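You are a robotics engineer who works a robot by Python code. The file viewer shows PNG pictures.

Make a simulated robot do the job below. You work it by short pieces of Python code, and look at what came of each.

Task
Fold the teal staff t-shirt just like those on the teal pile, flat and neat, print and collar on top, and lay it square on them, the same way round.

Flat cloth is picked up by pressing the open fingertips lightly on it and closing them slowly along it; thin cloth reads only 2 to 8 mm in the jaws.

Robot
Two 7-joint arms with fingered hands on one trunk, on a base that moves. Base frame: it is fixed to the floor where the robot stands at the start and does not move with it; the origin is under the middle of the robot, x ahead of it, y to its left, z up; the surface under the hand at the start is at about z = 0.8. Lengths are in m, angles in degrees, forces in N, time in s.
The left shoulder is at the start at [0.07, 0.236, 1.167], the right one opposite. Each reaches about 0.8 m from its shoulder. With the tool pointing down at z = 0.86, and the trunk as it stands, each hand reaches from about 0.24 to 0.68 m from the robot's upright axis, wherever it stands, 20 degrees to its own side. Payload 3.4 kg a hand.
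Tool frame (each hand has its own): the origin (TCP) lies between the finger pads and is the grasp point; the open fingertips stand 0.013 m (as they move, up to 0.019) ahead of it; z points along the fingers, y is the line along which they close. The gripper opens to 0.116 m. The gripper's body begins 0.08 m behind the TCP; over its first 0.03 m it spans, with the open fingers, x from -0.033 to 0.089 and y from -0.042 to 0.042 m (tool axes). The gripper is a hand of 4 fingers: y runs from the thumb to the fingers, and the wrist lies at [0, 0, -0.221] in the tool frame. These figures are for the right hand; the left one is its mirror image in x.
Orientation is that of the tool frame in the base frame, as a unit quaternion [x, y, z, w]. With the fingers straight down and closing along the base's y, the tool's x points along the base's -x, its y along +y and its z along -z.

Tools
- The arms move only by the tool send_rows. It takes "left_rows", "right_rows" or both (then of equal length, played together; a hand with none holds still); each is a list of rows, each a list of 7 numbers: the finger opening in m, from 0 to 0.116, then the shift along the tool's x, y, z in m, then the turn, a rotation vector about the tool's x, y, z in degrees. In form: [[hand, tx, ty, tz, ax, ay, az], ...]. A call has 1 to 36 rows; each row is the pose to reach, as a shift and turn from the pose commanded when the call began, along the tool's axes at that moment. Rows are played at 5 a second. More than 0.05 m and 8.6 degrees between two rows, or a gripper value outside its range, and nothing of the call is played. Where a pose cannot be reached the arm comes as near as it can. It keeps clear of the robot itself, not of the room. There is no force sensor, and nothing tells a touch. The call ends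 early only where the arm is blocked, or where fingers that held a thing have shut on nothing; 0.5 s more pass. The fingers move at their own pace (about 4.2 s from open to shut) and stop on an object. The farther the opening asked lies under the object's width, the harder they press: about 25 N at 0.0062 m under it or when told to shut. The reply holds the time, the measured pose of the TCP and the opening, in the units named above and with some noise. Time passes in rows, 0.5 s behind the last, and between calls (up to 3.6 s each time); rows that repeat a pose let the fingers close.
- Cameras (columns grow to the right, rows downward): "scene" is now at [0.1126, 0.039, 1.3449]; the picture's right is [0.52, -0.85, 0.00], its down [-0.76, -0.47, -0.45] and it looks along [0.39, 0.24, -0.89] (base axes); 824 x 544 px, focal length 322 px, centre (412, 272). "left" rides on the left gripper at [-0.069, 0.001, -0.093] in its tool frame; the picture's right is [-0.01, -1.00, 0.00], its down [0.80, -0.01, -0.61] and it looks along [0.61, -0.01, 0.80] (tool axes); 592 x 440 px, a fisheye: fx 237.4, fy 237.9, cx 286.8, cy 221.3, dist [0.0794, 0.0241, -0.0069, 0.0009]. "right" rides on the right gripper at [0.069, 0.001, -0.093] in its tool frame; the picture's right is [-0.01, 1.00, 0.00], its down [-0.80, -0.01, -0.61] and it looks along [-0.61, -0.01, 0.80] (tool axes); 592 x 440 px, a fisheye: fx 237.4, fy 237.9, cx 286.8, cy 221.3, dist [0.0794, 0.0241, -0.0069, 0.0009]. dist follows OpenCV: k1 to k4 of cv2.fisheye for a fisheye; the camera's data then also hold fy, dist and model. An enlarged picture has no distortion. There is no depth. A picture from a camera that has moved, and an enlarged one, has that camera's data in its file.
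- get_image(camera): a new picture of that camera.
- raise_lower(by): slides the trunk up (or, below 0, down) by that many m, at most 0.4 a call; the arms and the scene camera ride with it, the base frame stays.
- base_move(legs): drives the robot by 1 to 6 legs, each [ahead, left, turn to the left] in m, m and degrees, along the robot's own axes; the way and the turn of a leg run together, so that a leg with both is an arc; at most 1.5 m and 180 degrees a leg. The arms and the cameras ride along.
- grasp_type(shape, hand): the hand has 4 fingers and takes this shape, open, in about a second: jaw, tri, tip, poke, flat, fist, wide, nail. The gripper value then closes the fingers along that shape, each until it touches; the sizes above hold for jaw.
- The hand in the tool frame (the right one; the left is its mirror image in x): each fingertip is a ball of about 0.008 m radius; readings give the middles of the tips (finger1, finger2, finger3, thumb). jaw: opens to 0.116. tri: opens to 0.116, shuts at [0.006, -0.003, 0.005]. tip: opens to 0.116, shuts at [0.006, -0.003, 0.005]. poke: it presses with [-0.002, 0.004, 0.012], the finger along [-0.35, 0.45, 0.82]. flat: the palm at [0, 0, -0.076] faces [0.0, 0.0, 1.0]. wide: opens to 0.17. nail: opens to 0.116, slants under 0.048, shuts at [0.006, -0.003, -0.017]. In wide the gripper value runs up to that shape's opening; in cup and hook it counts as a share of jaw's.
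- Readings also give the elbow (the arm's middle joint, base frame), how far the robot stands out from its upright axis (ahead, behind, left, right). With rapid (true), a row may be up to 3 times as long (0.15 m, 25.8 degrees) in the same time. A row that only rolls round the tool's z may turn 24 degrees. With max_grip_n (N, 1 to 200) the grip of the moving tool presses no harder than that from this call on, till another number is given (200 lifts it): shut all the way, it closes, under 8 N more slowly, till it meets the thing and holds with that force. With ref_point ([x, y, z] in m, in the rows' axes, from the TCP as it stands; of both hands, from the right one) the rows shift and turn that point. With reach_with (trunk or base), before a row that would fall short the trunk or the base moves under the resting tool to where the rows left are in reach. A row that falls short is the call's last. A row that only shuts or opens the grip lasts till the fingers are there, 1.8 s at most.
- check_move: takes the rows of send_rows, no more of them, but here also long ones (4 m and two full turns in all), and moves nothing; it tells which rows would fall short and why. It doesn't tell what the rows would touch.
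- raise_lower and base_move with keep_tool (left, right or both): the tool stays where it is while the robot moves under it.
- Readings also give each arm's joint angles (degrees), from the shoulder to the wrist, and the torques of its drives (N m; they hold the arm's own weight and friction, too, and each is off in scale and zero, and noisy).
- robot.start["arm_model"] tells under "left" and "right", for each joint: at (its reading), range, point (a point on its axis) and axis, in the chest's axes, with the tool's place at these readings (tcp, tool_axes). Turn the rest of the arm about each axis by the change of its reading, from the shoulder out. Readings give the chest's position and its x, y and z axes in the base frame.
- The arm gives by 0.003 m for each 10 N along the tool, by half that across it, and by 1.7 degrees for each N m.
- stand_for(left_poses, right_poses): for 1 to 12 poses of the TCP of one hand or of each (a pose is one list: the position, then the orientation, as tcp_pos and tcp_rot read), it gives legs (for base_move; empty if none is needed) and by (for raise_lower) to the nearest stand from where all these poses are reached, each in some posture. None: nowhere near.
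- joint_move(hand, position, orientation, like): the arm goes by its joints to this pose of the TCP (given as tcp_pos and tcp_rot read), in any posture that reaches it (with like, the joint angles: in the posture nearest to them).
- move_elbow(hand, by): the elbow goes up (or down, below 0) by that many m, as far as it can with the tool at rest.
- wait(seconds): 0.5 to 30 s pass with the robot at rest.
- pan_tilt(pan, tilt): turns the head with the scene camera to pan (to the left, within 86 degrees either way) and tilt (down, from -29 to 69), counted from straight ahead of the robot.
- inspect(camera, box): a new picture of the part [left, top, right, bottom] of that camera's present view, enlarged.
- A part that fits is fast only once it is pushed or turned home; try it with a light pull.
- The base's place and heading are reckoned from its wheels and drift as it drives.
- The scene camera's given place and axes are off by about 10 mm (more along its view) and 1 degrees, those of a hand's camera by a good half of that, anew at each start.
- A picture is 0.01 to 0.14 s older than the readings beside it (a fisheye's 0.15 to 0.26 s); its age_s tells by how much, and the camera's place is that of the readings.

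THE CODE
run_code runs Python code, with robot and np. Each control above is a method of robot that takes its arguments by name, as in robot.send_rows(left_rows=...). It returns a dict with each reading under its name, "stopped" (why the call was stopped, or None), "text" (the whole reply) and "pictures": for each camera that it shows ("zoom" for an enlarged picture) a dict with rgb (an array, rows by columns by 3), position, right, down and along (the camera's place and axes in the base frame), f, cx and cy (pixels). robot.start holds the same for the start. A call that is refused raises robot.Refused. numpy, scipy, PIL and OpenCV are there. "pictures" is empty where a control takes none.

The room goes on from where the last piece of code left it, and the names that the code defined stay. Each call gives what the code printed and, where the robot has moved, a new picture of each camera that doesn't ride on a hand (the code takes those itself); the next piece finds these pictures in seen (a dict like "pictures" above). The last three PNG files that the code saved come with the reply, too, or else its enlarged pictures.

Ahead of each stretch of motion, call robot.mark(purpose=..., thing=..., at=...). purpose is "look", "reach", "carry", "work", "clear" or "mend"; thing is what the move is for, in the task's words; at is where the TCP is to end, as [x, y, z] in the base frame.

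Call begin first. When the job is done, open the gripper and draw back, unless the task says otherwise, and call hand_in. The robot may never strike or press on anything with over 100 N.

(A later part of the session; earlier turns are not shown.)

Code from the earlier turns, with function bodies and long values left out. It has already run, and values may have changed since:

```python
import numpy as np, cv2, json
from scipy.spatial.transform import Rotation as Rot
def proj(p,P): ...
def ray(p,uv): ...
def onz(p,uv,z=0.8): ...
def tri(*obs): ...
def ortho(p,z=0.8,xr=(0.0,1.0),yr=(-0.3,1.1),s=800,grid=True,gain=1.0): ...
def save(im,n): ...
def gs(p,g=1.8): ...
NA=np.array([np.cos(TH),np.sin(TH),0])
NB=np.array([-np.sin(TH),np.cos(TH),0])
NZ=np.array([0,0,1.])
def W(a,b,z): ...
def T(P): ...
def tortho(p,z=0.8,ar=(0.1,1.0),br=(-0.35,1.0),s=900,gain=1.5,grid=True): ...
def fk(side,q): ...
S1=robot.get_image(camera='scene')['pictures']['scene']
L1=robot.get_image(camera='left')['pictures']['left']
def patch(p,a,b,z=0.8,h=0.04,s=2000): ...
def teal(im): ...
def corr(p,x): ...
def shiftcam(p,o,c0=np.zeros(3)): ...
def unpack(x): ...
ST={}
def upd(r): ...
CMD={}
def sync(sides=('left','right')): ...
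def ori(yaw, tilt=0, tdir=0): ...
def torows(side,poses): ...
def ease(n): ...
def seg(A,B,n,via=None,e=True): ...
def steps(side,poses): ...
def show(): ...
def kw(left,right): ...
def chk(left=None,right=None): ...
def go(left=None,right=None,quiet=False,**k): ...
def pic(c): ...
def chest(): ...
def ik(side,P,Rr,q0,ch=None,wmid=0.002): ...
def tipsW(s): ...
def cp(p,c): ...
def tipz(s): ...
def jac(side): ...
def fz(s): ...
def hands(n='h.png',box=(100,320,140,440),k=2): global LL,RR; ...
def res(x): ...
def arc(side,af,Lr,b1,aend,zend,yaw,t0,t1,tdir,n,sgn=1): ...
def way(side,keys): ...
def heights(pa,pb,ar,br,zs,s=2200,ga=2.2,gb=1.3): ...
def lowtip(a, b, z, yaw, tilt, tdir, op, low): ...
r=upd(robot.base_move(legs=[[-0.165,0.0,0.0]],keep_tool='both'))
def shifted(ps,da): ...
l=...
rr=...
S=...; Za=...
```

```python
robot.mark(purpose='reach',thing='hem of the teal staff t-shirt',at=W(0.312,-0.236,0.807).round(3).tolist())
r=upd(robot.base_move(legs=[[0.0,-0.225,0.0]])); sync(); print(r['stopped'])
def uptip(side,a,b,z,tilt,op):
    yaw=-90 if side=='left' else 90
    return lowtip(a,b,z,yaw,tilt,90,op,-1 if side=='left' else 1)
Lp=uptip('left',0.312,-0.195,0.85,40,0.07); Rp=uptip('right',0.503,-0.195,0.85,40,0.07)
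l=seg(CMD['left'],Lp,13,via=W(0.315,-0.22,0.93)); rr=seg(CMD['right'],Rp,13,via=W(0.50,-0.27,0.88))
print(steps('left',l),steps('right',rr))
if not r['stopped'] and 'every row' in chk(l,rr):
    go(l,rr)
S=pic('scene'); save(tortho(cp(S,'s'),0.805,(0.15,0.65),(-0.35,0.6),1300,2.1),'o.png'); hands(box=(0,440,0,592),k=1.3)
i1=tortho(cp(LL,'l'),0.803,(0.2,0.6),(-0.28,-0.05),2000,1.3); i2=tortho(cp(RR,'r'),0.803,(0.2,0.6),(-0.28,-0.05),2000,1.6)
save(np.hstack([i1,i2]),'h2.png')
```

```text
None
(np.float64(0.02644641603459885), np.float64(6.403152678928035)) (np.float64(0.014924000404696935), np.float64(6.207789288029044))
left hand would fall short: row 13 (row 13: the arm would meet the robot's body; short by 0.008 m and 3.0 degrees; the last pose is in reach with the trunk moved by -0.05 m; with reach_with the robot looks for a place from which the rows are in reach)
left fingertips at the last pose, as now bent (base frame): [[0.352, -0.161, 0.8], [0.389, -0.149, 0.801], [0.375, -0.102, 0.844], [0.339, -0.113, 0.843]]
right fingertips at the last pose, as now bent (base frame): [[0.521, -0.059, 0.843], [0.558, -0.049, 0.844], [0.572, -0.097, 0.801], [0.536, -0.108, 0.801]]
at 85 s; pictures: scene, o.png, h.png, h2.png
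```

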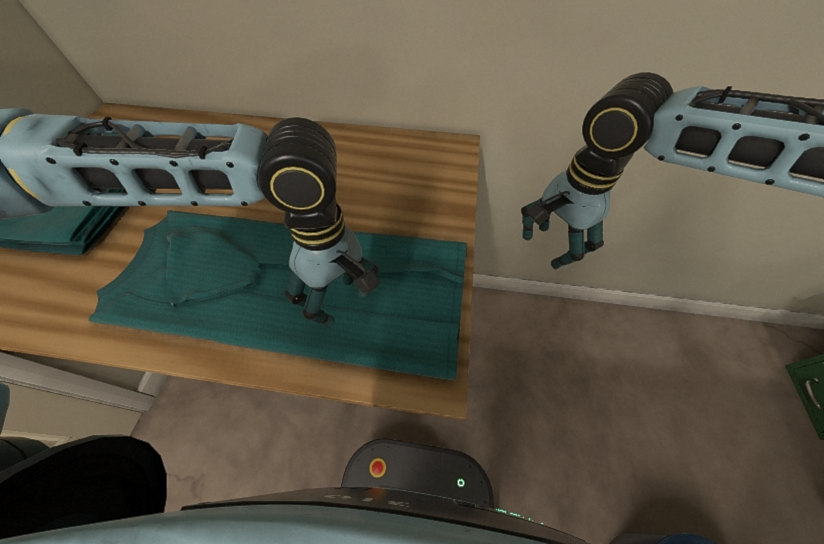

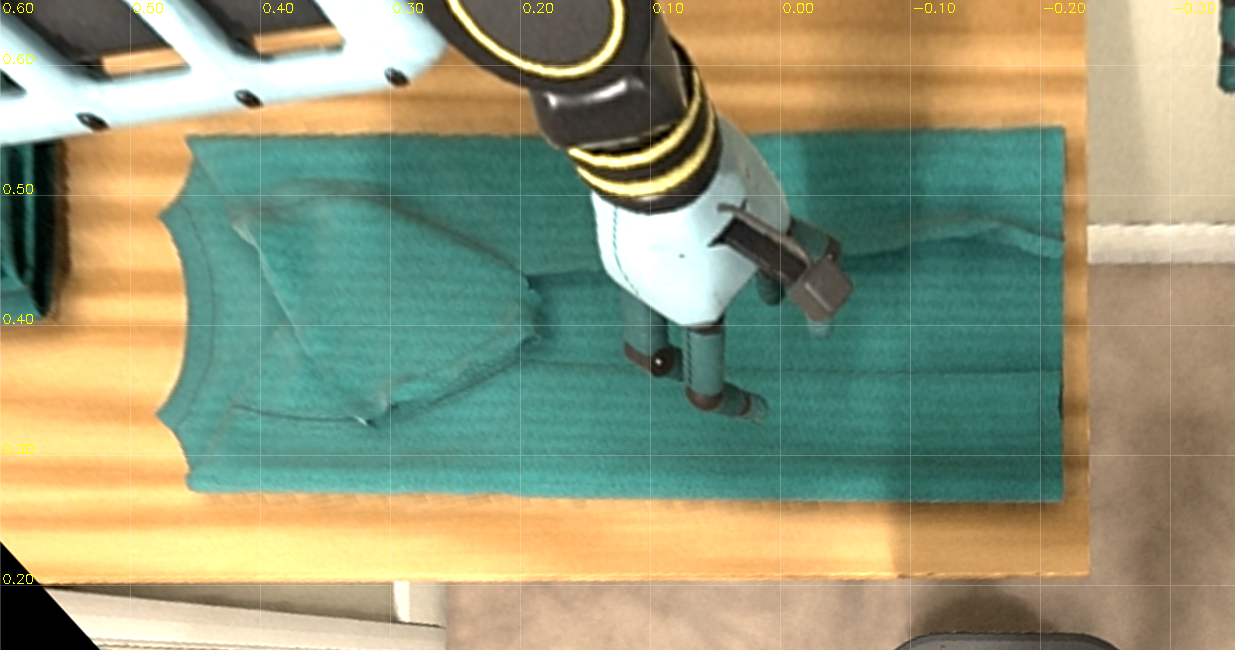

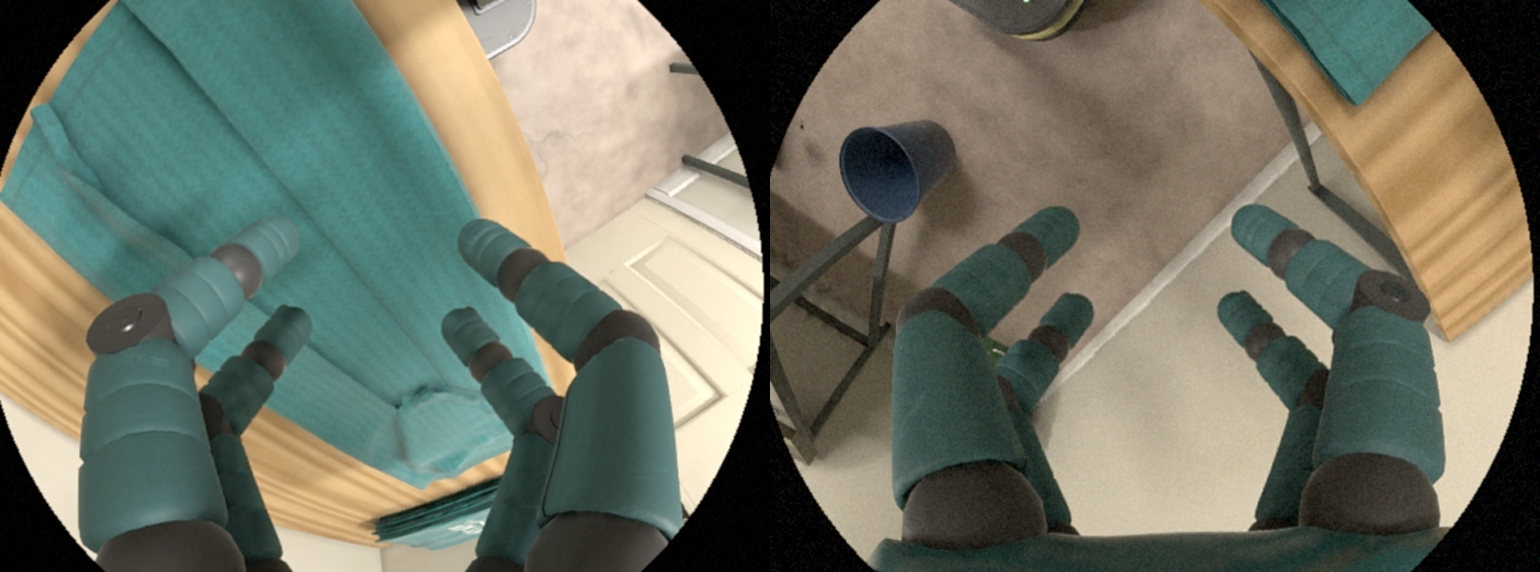

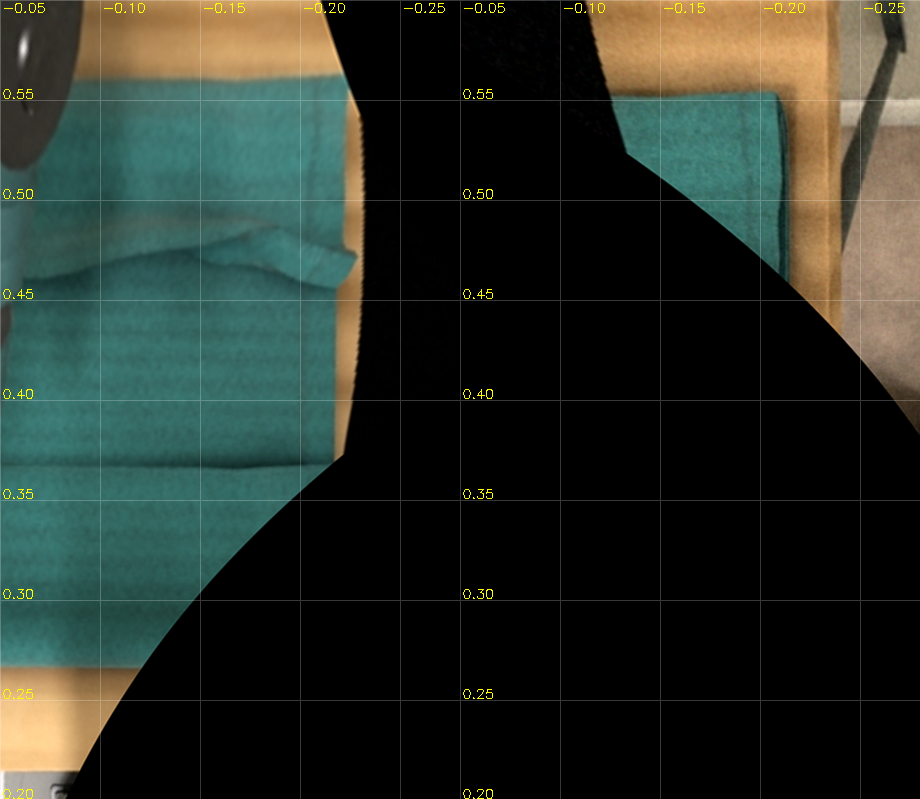

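```python
def P7(p): return list(map(float,p[0]))+list(map(float,p[1].as_quat()))
for tilt in (40,33):
    Ls=[uptip('left',0.312,-0.19,0.85,tilt,0.07),uptip('left',0.312,-0.19,0.810,tilt,0.07),uptip('left',0.312,-0.235,0.810,tilt,0.07)]
    Rs=[uptip('right',0.507,-0.19,0.85,tilt,0.07),uptip('right',0.507,-0.19,0.810,tilt,0.07),uptip('right',0.507,-0.235,0.810,tilt,0.07)]
    print(tilt,robot.stand_for(left_poses=[P7(p) for p in Ls],right_poses=[P7(p) for p in Rs])['text'])
    print(robot.check_move(**kw(Ls,Rs))['text'])
    c0,M0=chest()
    for turn,db,dz in((0,0,0),(0,0,-0.08),(-12,0,0),(-12,-0.04,0),(-15,0,-0.05)):
        Rz=Rot.from_euler('z',turn,degrees=True).as_matrix(); ch=(c0+db*NB+dz*NZ,Rz@M0)
        for s,ps in(('left',Ls),('right',Rs)):
            q=np.array(ST[s+'_joint angles'])
            for p in seg(CMD[s],ps[0],5)+ps: q,e,el=ik(s,p[0],p[1],q,ch)
            print('  ',turn,db,dz,s,q.round(0),round(e,4),el)
```

```text
40 legs: [[0.075, -0.075, 0.0]]
by: -0.1
left hand would fall short: row 1, 2, 3 (row 1: the arm would meet the robot's body; short by 0.007 m and 2.0 degrees; no clear posture reaches the last pose from here; it does with the base 0.0 m ahead and -0.1 to the left; it does with the tool turned by [-16.0, -22.0, -14.0] degrees about the base axes; with reach_with the robot looks for a place from which the rows are in reach)
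left fingertips at the last pose, as now bent (base frame): [[0.364, -0.199, 0.76], [0.4, -0.188, 0.761], [0.386, -0.141, 0.804], [0.351, -0.152, 0.803]]
right fingertips at the last pose, as now bent (base frame): [[0.536, -0.096, 0.803], [0.573, -0.086, 0.804], [0.587, -0.134, 0.761], [0.551, -0.145, 0.761]]
   0 0 0 left [  55.  -22.  -96.   59.   55. -114.   -5.] 0.0199 [ 0.2577 -0.0794  1.0368]
   0 0 0 right [ 63.  37. -89.  72. 115. -50. -74.] 0.0 [ 0.2692 -0.5646  1.0713]
   0 0 -0.08 left [  75.  -22. -101.   68.   80. -114.    2.] 0.0172 [ 0.2927 -0.0792  1.0284]
   0 0 -0.08 right [ 73.  43. -90.  83. 115. -54. -64.] 0.0 [ 0.2685 -0.5875  1.0303]
   -12 0 0 left [  72.  -22. -117.   56.   89. -104.    4.] 0.0 [ 0.3044 -0.1388  1.0882]
   -12 0 0 right [ 63.  14. -86.  51. 113. -59. -81.] 0.0 [ 0.2395 -0.5182  1.0569]
   -12 -0.04 0 left [  74.  -12. -116.   71.   88. -104.   10.] 0.0 [ 0.3326 -0.141   1.0913]
   -12 -0.04 0 right [ 63.   9. -86.  49. 111. -58. -78.] 0.0 [ 0.2458 -0.5349  1.0546]
   -15 0 -0.05 left [  80.  -15. -113.   69.   95. -107.   11.] 0.0 [ 0.3371 -0.1327  1.0723]
   -15 0 -0.05 right [ 68.  12. -85.  54. 112. -63. -76.] 0.0 [ 0.2335 -0.5263  1.0282]
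33 legs: [[0.075, -0.075, 0.0]]
by: 0.0
left hand would fall short: row 3 (row 3: the arm would meet the robot's body; short by 0.041 m and 0.0 degrees; no clear posture reaches the last pose from here; it does with the base -0.071 m ahead and -0.071 to the left; it does with the tool turned by [-8.0, -12.0, -6.0] degrees about the base axes; with reach_with the robot looks for a place from which the rows are in reach)
left fingertips at the last pose, as now bent (base frame): [[0.365, -0.205, 0.768], [0.402, -0.193, 0.768], [0.386, -0.141, 0.805], [0.351, -0.153, 0.804]]
right fingertips at the last pose, as now bent (base frame): [[0.537, -0.097, 0.804], [0.573, -0.087, 0.805], [0.589, -0.139, 0.768], [0.552, -0.15, 0.769]]
   0 0 0 left [  53.  -22.  -91.   60.   50. -114.   -7.] 0.0095 [ 0.2535 -0.0795  1.0311]
   0 0 0 right [ 69.  36. -95.  75. 109. -50. -64.] 0.0 [ 0.279  -0.5619  1.0892]
   0 0 -0.08 left [  73.  -22.  -97.   68.   77. -114.    2.] 0.0065 [ 0.2911 -0.0794  1.0237]
   0 0 -0.08 right [ 78.  41. -94.  85. 109. -56. -57.] 0.0 [ 0.2774 -0.5817  1.0469]
   -12 0 0 left [  75.  -15. -114.   67.   88.  -99.    8.] 0.0 [ 0.3265 -0.1158  1.0998]
   -12 0 0 right [ 68.  14. -91.  55. 108. -59. -73.] 0.0 [ 0.2465 -0.5195  1.0726]
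   -12 -0.04 0 left [  76.   -6. -113.   80.   86.  -99.   12.] 0.0 [ 0.3477 -0.1184  1.1013]
   -12 -0.04 0 right [ 67.   8. -91.  52. 106. -58. -69.] 0.0 [ 0.2534 -0.5344  1.0704]
   -15 0 -0.05 left [  83.   -9. -110.   78.   94. -102.   13.] 0.0 [ 0.353  -0.1115  1.0829]
   -15 0 -0.05 right [ 72.  11. -90.  57. 108. -63. -69.] 0.0 [ 0.2402 -0.5247  1.0444]
at 85 s; pictures: scene
```

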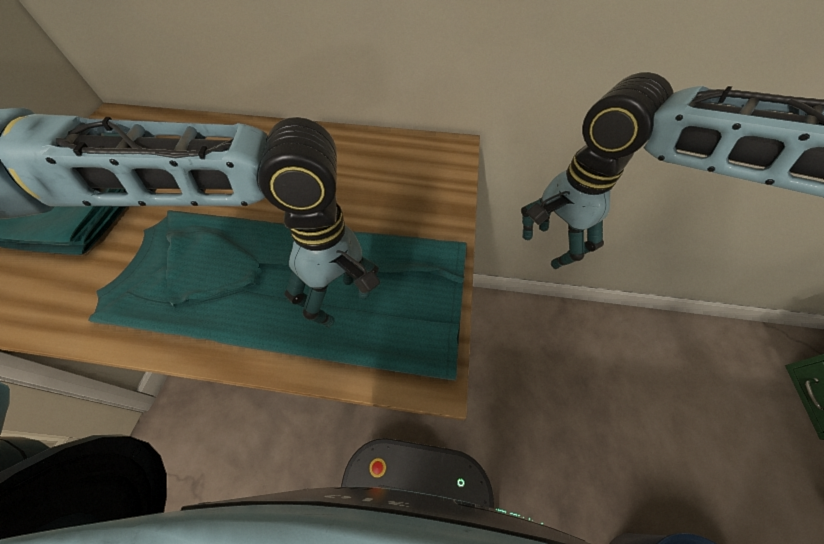

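```python
TI=38
def hemposes(db=0):
    Ls=[uptip('left',0.312,-0.192+db,0.85,TI,0.07),uptip('left',0.312,-0.19+db,0.810,TI,0.07),uptip('left',0.312,-0.235+db,0.810,TI,0.07)]
    Rs=[uptip('right',0.507,-0.192+db,0.85,TI,0.07),uptip('right',0.507,-0.19+db,0.810,TI,0.07),uptip('right',0.507,-0.235+db,0.810,TI,0.07)]
    return Ls,Rs
t=chk(*hemposes(0.115))
if 'every row' in t:
    r=upd(robot.base_move(legs=[[0.0,-0.115,0.0]])); sync(); print(r['stopped'])
    Ls,Rs=hemposes()
    l=seg(CMD['left'],Ls[0],12,via=W(0.315,-0.22,0.91)); rr=seg(CMD['right'],Rs[0],12,via=W(0.505,-0.28,0.90))
    print(steps('left',l),steps('right',rr))
    if not r['stopped'] and 'every row' in chk(l+Ls[1:],rr+Rs[1:]):
        go(l,rr)
    S=pic('scene'); save(tortho(cp(S,'s'),0.805,(0.15,0.65),(-0.35,0.6),1300,2.1),'o.png'); hands(box=(0,440,0,592),k=1.3)
    i1=tortho(cp(LL,'l'),0.803,(0.2,0.6),(-0.28,-0.05),2000,1.3); i2=tortho(cp(RR,'r'),0.803,(0.2,0.6),(-0.28,-0.05),2000,1.6)
    save(np.hstack([i1,i2]),'h2.png')
```

```text
every row is in reach
left fingertips at the last pose, as now bent (base frame): [[0.332, -0.09, 0.762], [0.368, -0.079, 0.763], [0.354, -0.03, 0.804], [0.319, -0.042, 0.803]]
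right fingertips at the last pose, as now bent (base frame): [[0.504, 0.014, 0.804], [0.541, 0.024, 0.804], [0.555, -0.025, 0.763], [0.519, -0.036, 0.764]]
None
(np.float64(0.01415730830502504), np.float64(6.797570573080381)) (np.float64(0.028815976196415544), np.float64(6.580476466099436))
every row is in reach
left fingertips at the last pose, as now bent (base frame): [[0.364, -0.201, 0.762], [0.4, -0.19, 0.763], [0.386, -0.141, 0.804], [0.351, -0.152, 0.803]]
right fingertips at the last pose, as now bent (base frame): [[0.536, -0.096, 0.804], [0.573, -0.086, 0.804], [0.587, -0.136, 0.763], [0.551, -0.147, 0.764]]
t 90.5 stopped None base [0.0726, -0.2896, 16.0] chest z 1.1767
left tcp [ 0.3118 -0.23    0.8269] err [-0.2 -1.3 -0.2] ang 0.2 open 0.0685 elbow [ 0.3298 -0.0943  1.138 ]
   q [84.6, -0.7, -116.8, 96.3, 87.2, -101.7, 9.7] tau [10.59, -1.02, 7.54, 1.38, 0.23, -0.72, -0.07]
   tips [[-0.0187, 0.0439, 0.0044], [0.0193, 0.0431, 0.0055], [0.019, -0.0418, 0.0039], [-0.018, -0.0417, 0.0039]]
right tcp [ 0.5069 -0.2294  0.8272] err [-0.1 -0.7  0.1] ang 0.2 open 0.0685 elbow [ 0.3115 -0.5881  1.084 ]
   q [70.2, 16.7, -92.4, 69.0, 104.1, -47.2, -50.2] tau [16.33, -0.64, 3.38, -0.23, 0.28, 0.34, 0.15]
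   tips [[0.0187, 0.0414, 0.0049], [-0.0187, 0.0411, 0.0041], [-0.0189, -0.0424, 0.0057], [0.0188, -0.0428, 0.0035]]
at 91 s; pictures: scene, o.png, h.png, h2.png
```

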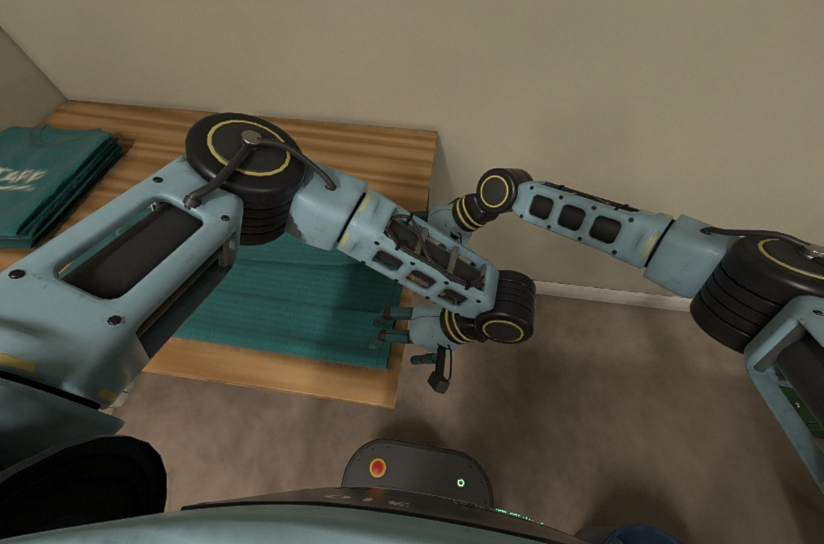

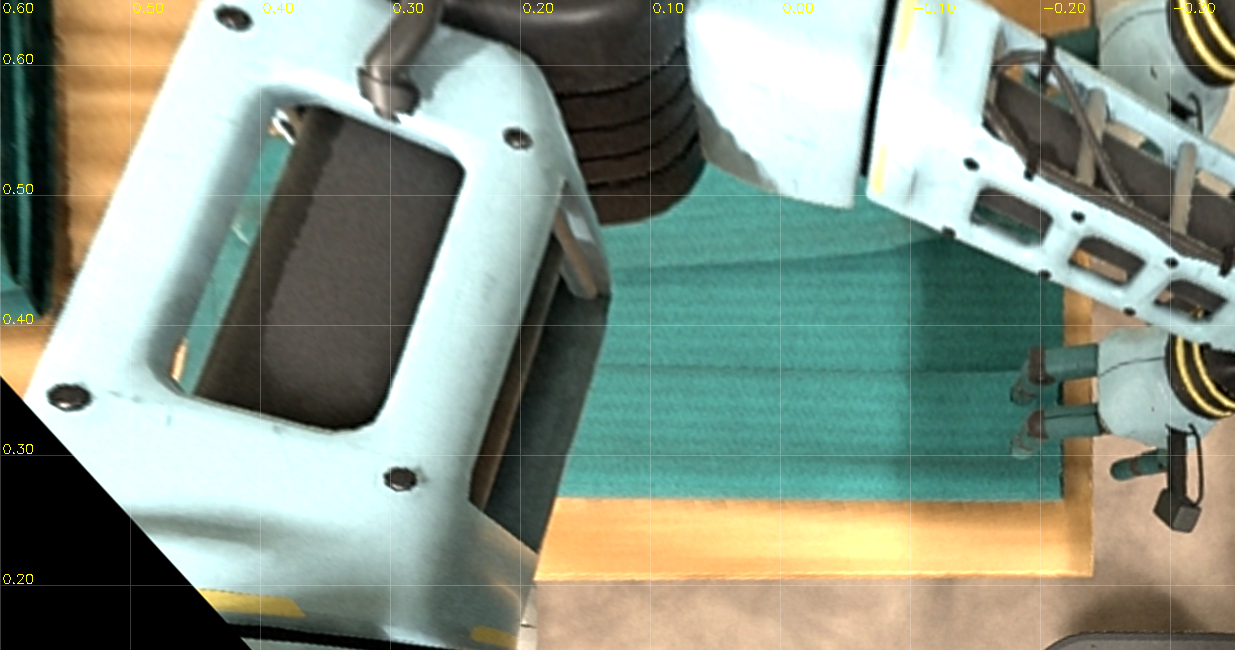

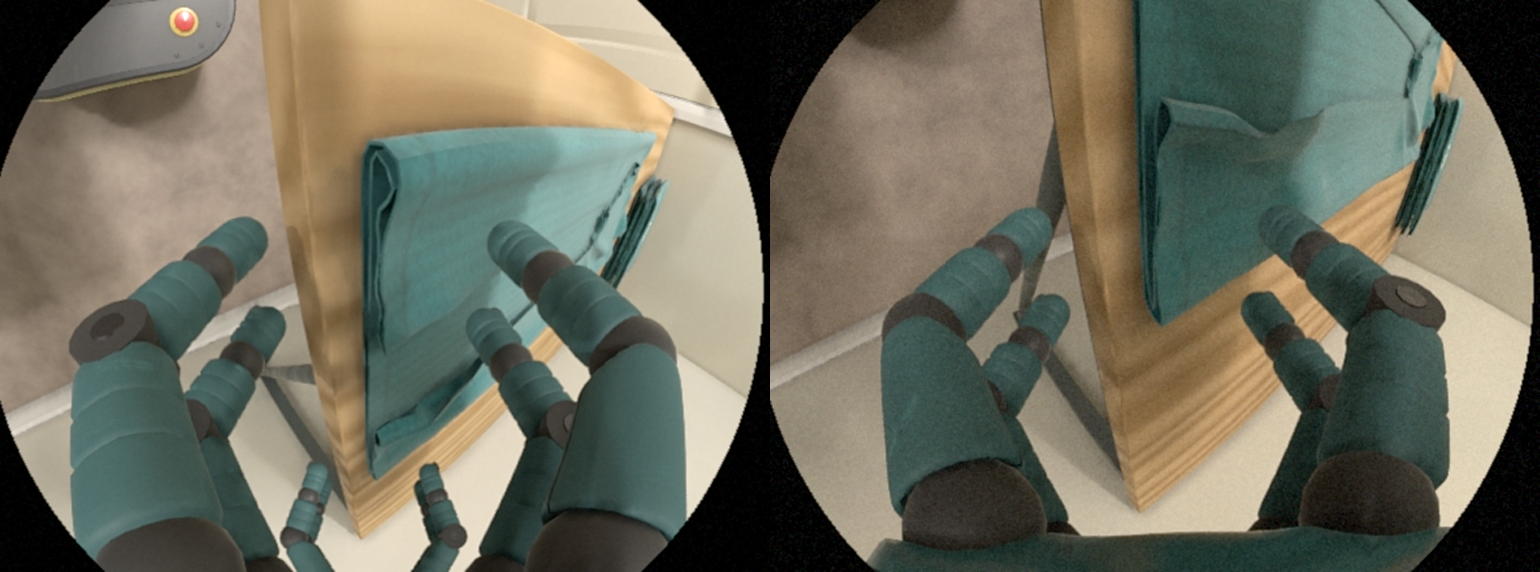

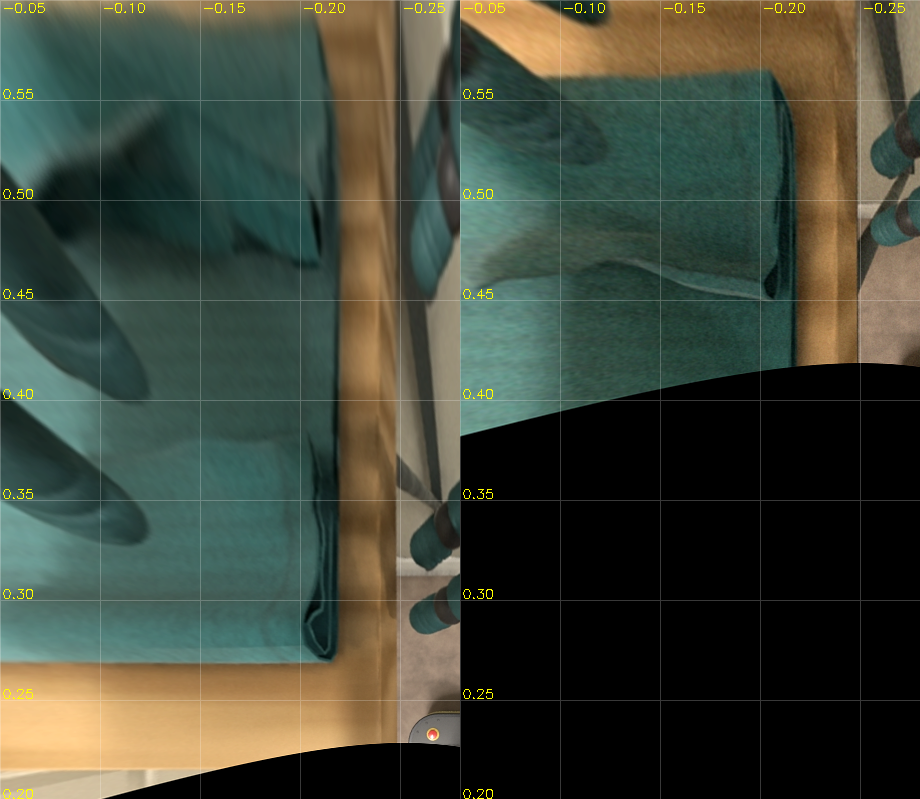

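```python
def both(b,z,op,ti=None):
    ti=TI if ti is None else ti
    return uptip('left',0.314,b,z,ti,op),uptip('right',0.508,b,z,ti,op)
k0=both(-0.189,0.822,0.07); k1=both(-0.189,0.8105,0.07)
go(way('left',[(k0[0],3),(k1[0],3)]),way('right',[(k0[1],3),(k1[1],3)]))
print([T(tipsW(s)) for s in('left','right')])
hands(box=(60,380,150,480),k=2)
```

```text
t 92.5 stopped None base [0.0726, -0.2896, 16.0] chest z 1.1777
left tcp [ 0.3138 -0.227   0.7883] err [-0.2 -1.3  0.7] ang 0.3 open 0.0717 elbow [ 0.3249 -0.1002  1.117 ]
   q [80.1, -2.2, -120.3, 91.0, 83.5, -98.6, 8.2] tau [9.28, -1.79, 6.15, 1.01, 0.21, -0.28, -0.08]
   tips [[-0.0187, 0.0439, 0.0044], [0.0193, 0.0431, 0.0055], [0.0192, -0.0439, 0.0048], [-0.0184, -0.0445, 0.0049]]
right tcp [ 0.5077 -0.226   0.789 ] err [-0.3 -0.3  1.4] ang 0.4 open 0.0688 elbow [ 0.3064 -0.5699  1.066 ]
   q [66.1, 12.9, -92.8, 61.5, 105.4, -45.2, -56.1] tau [14.31, -0.67, 2.47, -0.1, 0.18, 0.2, 0.14]
   tips [[0.0185, 0.0427, 0.0044], [-0.0188, 0.0429, 0.0035], [-0.0189, -0.0424, 0.0057], [0.0188, -0.0428, 0.0035]]
[array([[ 0.2952, -0.2588,  0.7576],
       [ 0.3332, -0.2575,  0.7574],
       [ 0.3329, -0.1896,  0.8118],
       [ 0.2953, -0.189 ,  0.8119]]), array([[ 0.4893, -0.1897,  0.8121],
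       [ 0.5266, -0.1902,  0.8128],
       [ 0.5265, -0.2557,  0.7582],
       [ 0.4888, -0.2573,  0.7597]])]
at 92 s; pictures: scene, h.png
```

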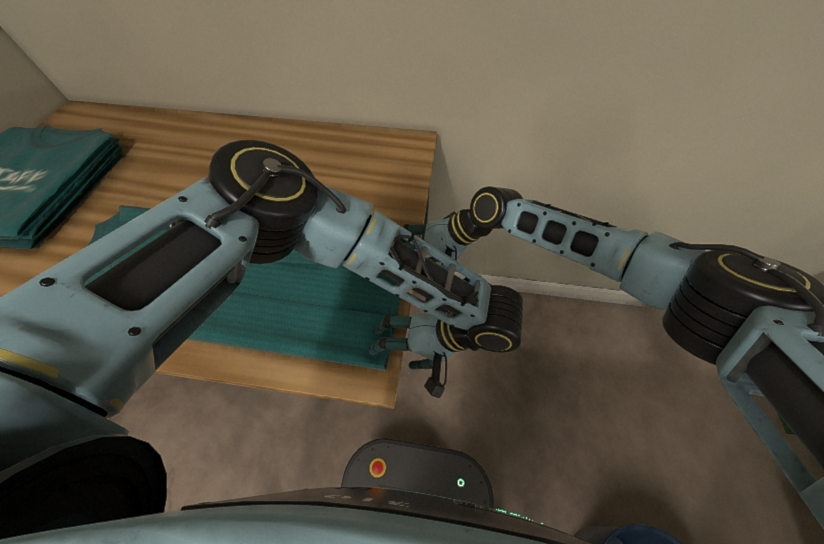

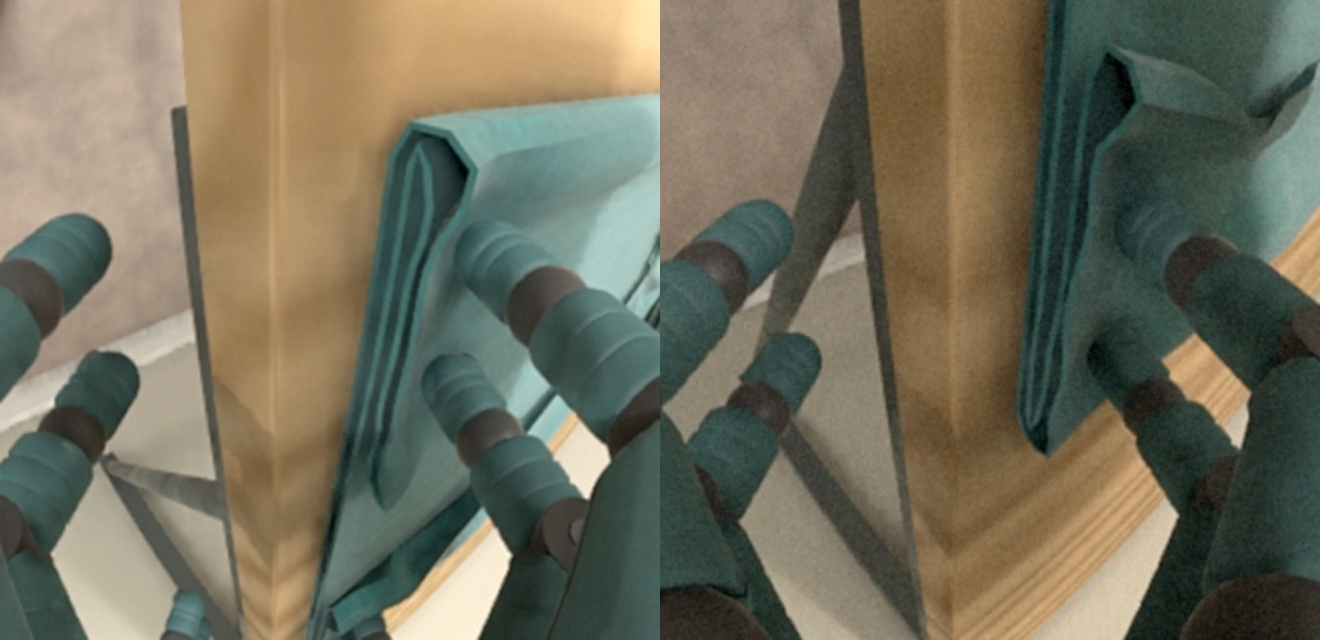

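```python
robot.mark(purpose='work',thing='hem of the teal staff t-shirt',at=W(0.314,-0.242,0.808).round(3).tolist())
k2=both(-0.232,0.8100,0.07)
go(seg(CMD['left'],k2[0],8),seg(CMD['right'],k2[1],8))
print([T(tipsW(s)) for s in('left','right')])
hands(box=(60,380,150,480),k=2)
S=pic('scene'); save(tortho(cp(S,'s'),0.805,(0.15,0.65),(-0.35,0.6),1300,2.1),'o.png')
```

```text
t 94.7 stopped None base [0.0726, -0.2896, 16.0] chest z 1.1777
left tcp [ 0.3144 -0.2688  0.7898] err [ 0.4 -0.2  2.7] ang 0.6 open 0.0576 elbow [ 0.314  -0.1377  1.107 ]
   q [77.4, -10.1, -118.3, 80.9, 84.5, -101.2, 6.1] tau [7.98, -2.84, 6.93, 1.32, -0.14, 2.12, -0.06]
   tips [[-0.0186, 0.0318, 0.0048], [0.0191, 0.031, 0.0034], [0.0194, -0.0396, 0.0053], [-0.0184, -0.0402, 0.0038]]
right tcp [ 0.5077 -0.2686  0.7888] err [-0.3  0.1  1.7] ang 0.4 open 0.0691 elbow [ 0.2991 -0.6053  1.065 ]
   q [65.1, 20.4, -91.1, 66.8, 105.6, -46.5, -58.8] tau [14.47, 1.73, 2.29, -0.26, -0.14, -0.01, 0.13]
   tips [[0.0187, 0.0435, 0.0043], [-0.0189, 0.0434, 0.0049], [-0.0189, -0.0424, 0.0057], [0.0188, -0.0428, 0.0035]]
[array([[ 0.2958, -0.2907,  0.7662],
       [ 0.3335, -0.291 ,  0.7679],
       [ 0.3337, -0.2346,  0.8104],
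       [ 0.2959, -0.235 ,  0.8118]]), array([[ 0.4891, -0.2318,  0.8124],
       [ 0.5267, -0.2315,  0.8119],
       [ 0.5265, -0.2983,  0.758 ],
       [ 0.4888, -0.3   ,  0.7595]])]
at 95 s; pictures: scene, h.png, o.png
```

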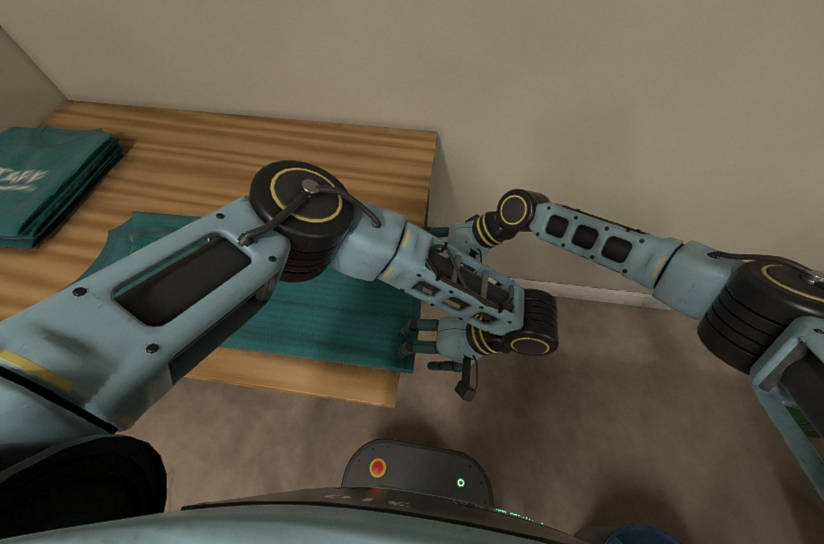

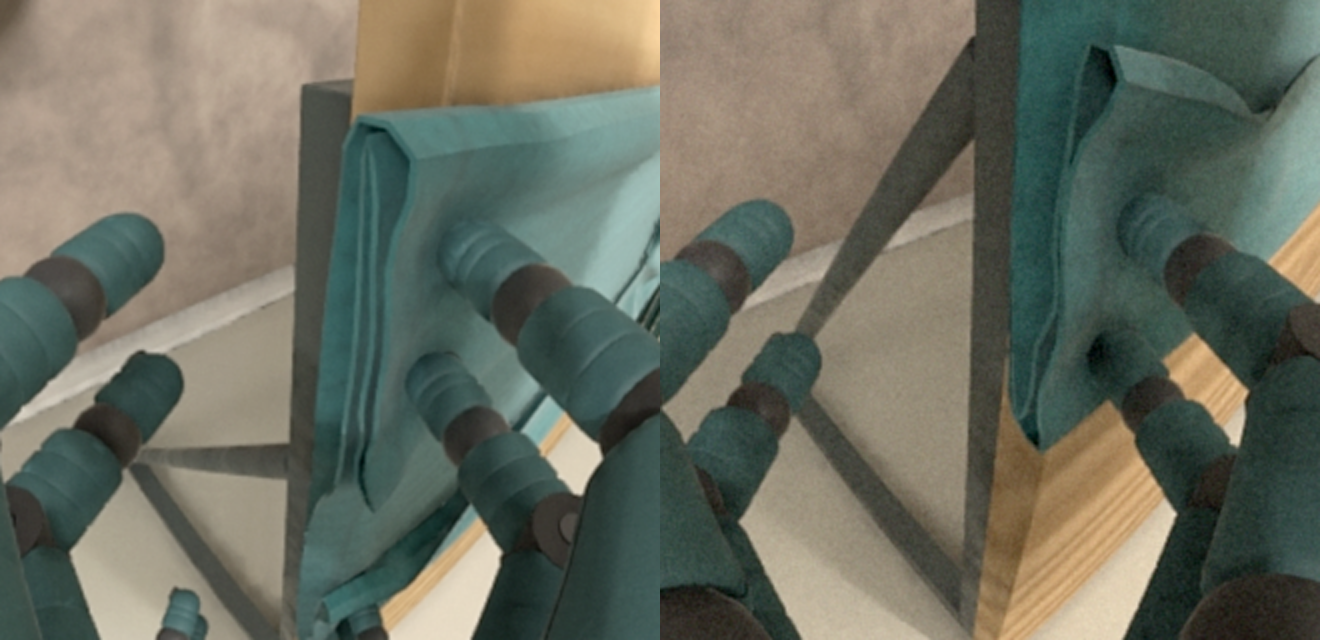

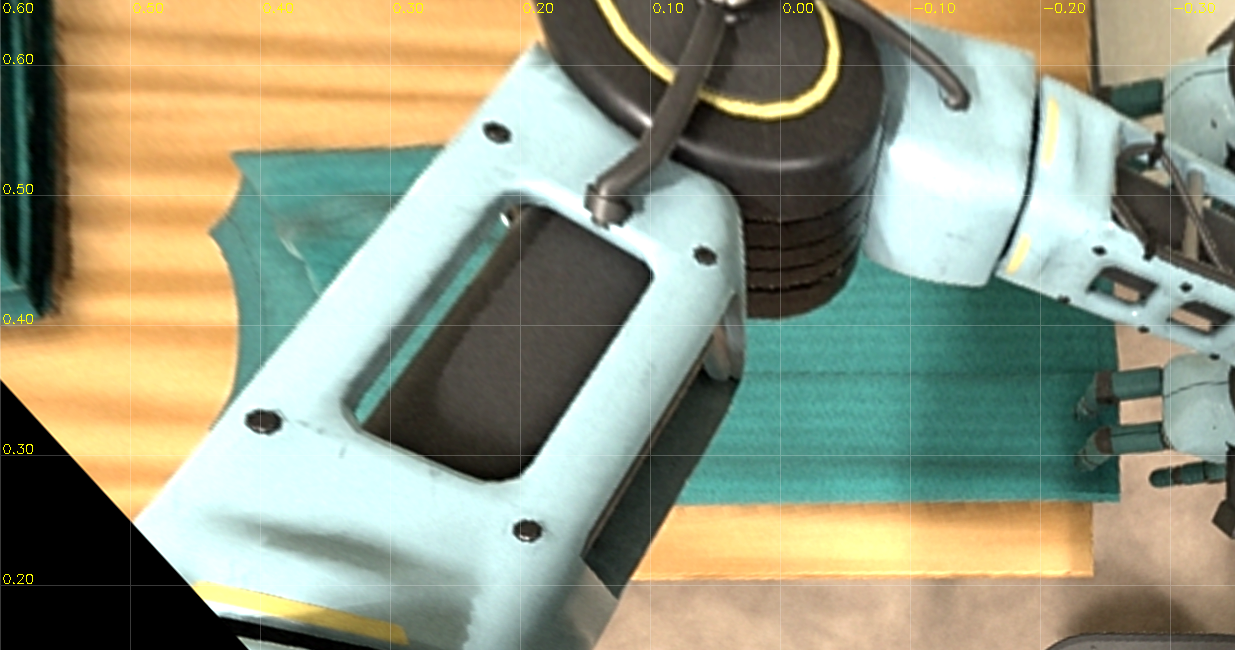

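```python
k3=both(-0.235,0.8140,0.0)
print(T(k3[0][0]))
def closing(side,B,o0,n=13,lead=7):
    A=CMD[side]; out=[]
    for i in range(1,n+1):
        t=min(1,i/lead); u=max(0,(i-1)/(n-1))
        out.append([A[0]*(1-t)+B[0]*t,B[1],o0*(1-u)])
    return out+[out[-1]]
go(closing('left',k3[0],0.066),closing('right',k3[1],0.07),max_grip_n=16)
hands(box=(60,380,150,480),k=2)
```

```text
[ 0.314  -0.2432  0.8114]
t 99.5 stopped None base [0.0726, -0.2896, 16.0] chest z 1.1778
left tcp [ 0.3139 -0.2438  0.8113] err [-0.1 -0.6 -0.1] ang 0.2 open 0.0138 elbow [ 0.3256 -0.1087  1.127 ]
   q [82.0, -4.0, -117.6, 90.9, 86.0, -101.0, 8.5] tau [10.61, -1.17, 7.08, 1.51, 0.21, -0.62, -0.06]
   tips [[-0.0187, 0.007, 0.0016], [0.0186, 0.0081, 0.0018], [0.0194, -0.0088, 0.0017], [-0.0187, -0.0092, 0.0026]]
right tcp [ 0.5076 -0.2437  0.8128] err [-0.4 -0.5  1.4] ang 0.2 open 0.0122 elbow [ 0.3076 -0.5942  1.08  ]
   q [68.9, 18.0, -93.1, 68.2, 105.5, -46.2, -53.4] tau [14.74, -0.39, 2.8, 0.11, 0.31, 0.28, 0.13]
   tips [[0.0191, 0.006, 0.0021], [-0.0181, 0.0085, 0.0016], [-0.0188, -0.0076, 0.0023], [0.0193, -0.0106, 0.0014]]
at 100 s; pictures: scene, h.png
```

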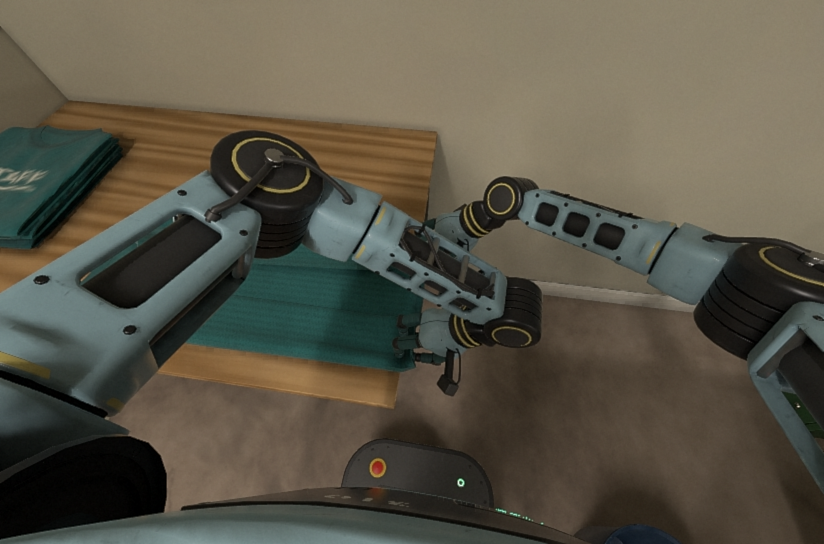

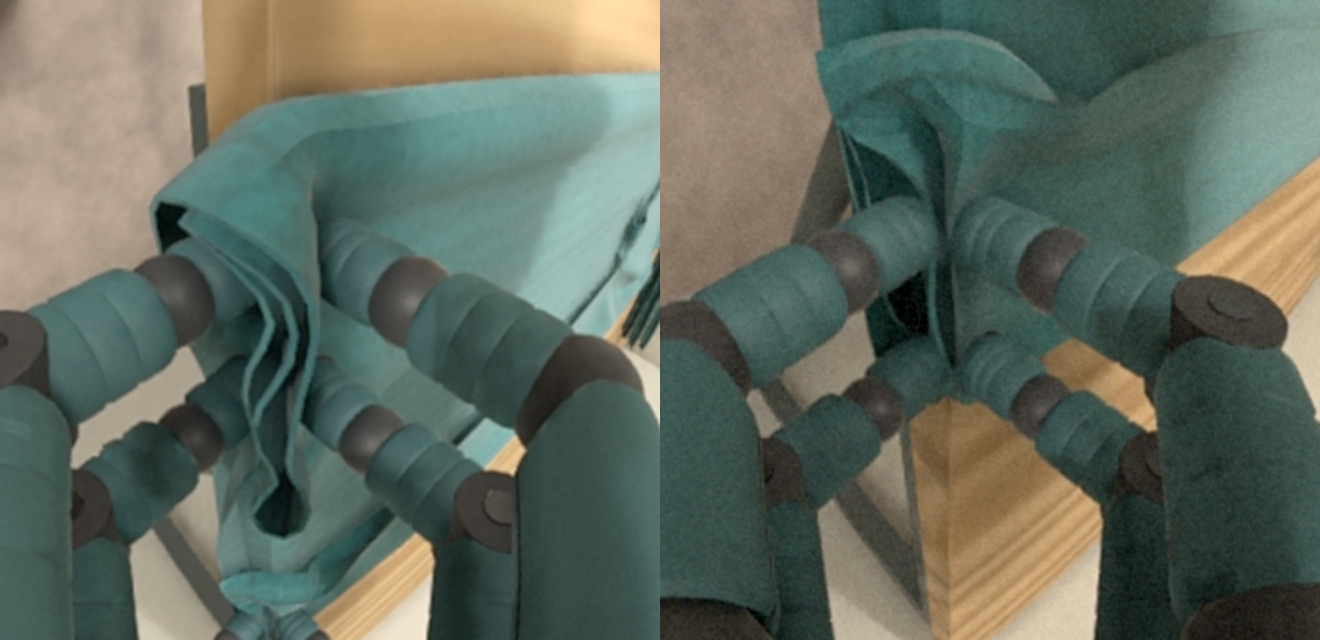

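```python
Za=robot.inspect(camera='left',box=[205,95,375,380])['pictures']['zoom']; save(gs(Za,1.9),'z1.png')
Zb=robot.inspect(camera='right',box=[205,60,375,290])['pictures']['zoom']; save(gs(Zb,3.0),'z2.png')
Zc=robot.inspect(camera='left',box=[240,320,340,400])['pictures']['zoom']; save(gs(Zc,2.0),'z3.png')
```

```text
at 100 s; pictures: z1.png, z2.png, z3.png
```

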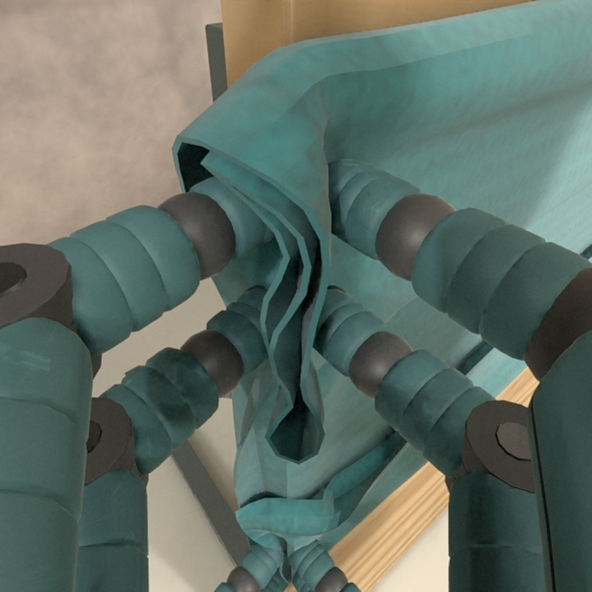

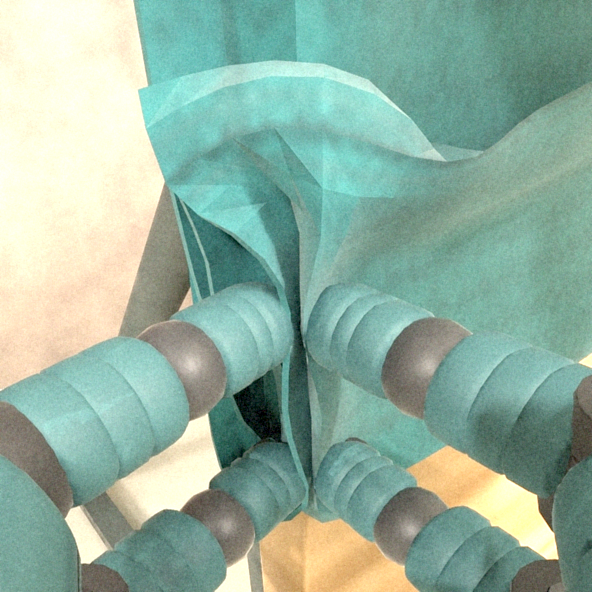

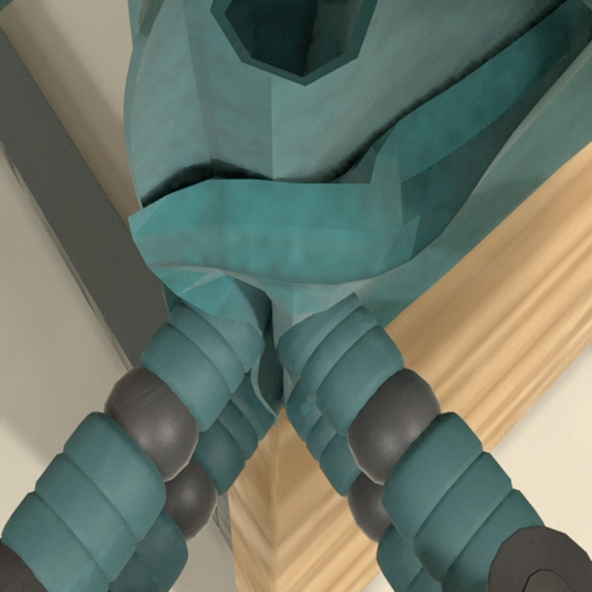

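```python
robot.mark(purpose='work',thing='teal staff t-shirt',at=W(0.30,0.414,0.835).round(3).tolist())
def hp(b,z,ti,da=0.0,sp=0.002,op=0.0):
    return [W(0.314-sp+da,b,z),ori(-90,ti,90),op],[W(0.508+sp+da,b,z),ori(90,ti,90),op]
k=hp(-0.115,1.035,30,-0.002)
l=seg(CMD['left'],k[0],12,via=W(0.313,-0.215,0.93)); rr=seg(CMD['right'],k[1],12,via=W(0.509,-0.215,0.93))
if 'every row' in chk(l,rr):
    go(l,rr)
    hands(box=(0,440,0,592),k=1.3)
```

```text
every row is in reach
left fingertips at the last pose, as now bent (base frame): [[0.313, -0.035, 1.03], [0.349, -0.025, 1.029], [0.345, -0.011, 1.038], [0.309, -0.02, 1.038]]
right fingertips at the last pose, as now bent (base frame): [[0.5, 0.032, 1.037], [0.536, 0.044, 1.038], [0.54, 0.031, 1.03], [0.504, 0.018, 1.029]]
t 103.4 stopped None base [0.0726, -0.2896, 16.0] chest z 1.1774
left tcp [ 0.309  -0.1156  1.0346] err [-1.  -0.6 -0.4] ang 0.2 open 0.0112 elbow [0.2656 0.064  1.307 ]
   q [124.5, 33.6, -110.5, 129.5, 111.1, -102.8, -2.7] tau [8.97, -1.34, 6.74, -1.84, 0.15, -0.63, -0.09]
   tips [[-0.0191, 0.0066, 0.0022], [0.0188, 0.0084, 0.0033], [0.0195, -0.008, 0.003], [-0.0182, -0.0097, 0.002]]
right tcp [ 0.5079 -0.1158  1.0358] err [-0.1 -0.8  0.8] ang 0.2 open 0.0118 elbow [ 0.3243 -0.473   1.203 ]
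   q [95.2, -7.4, -87.6, 51.8, 108.7, -68.6, -33.3] tau [16.44, 1.82, 2.99, -1.46, 0.16, 0.4, 0.14]
   tips [[0.0191, 0.006, 0.0021], [-0.0181, 0.0085, 0.0016], [-0.0188, -0.0076, 0.0023], [0.0193, -0.0106, 0.0014]]
at 103 s; pictures: scene, h.png
```

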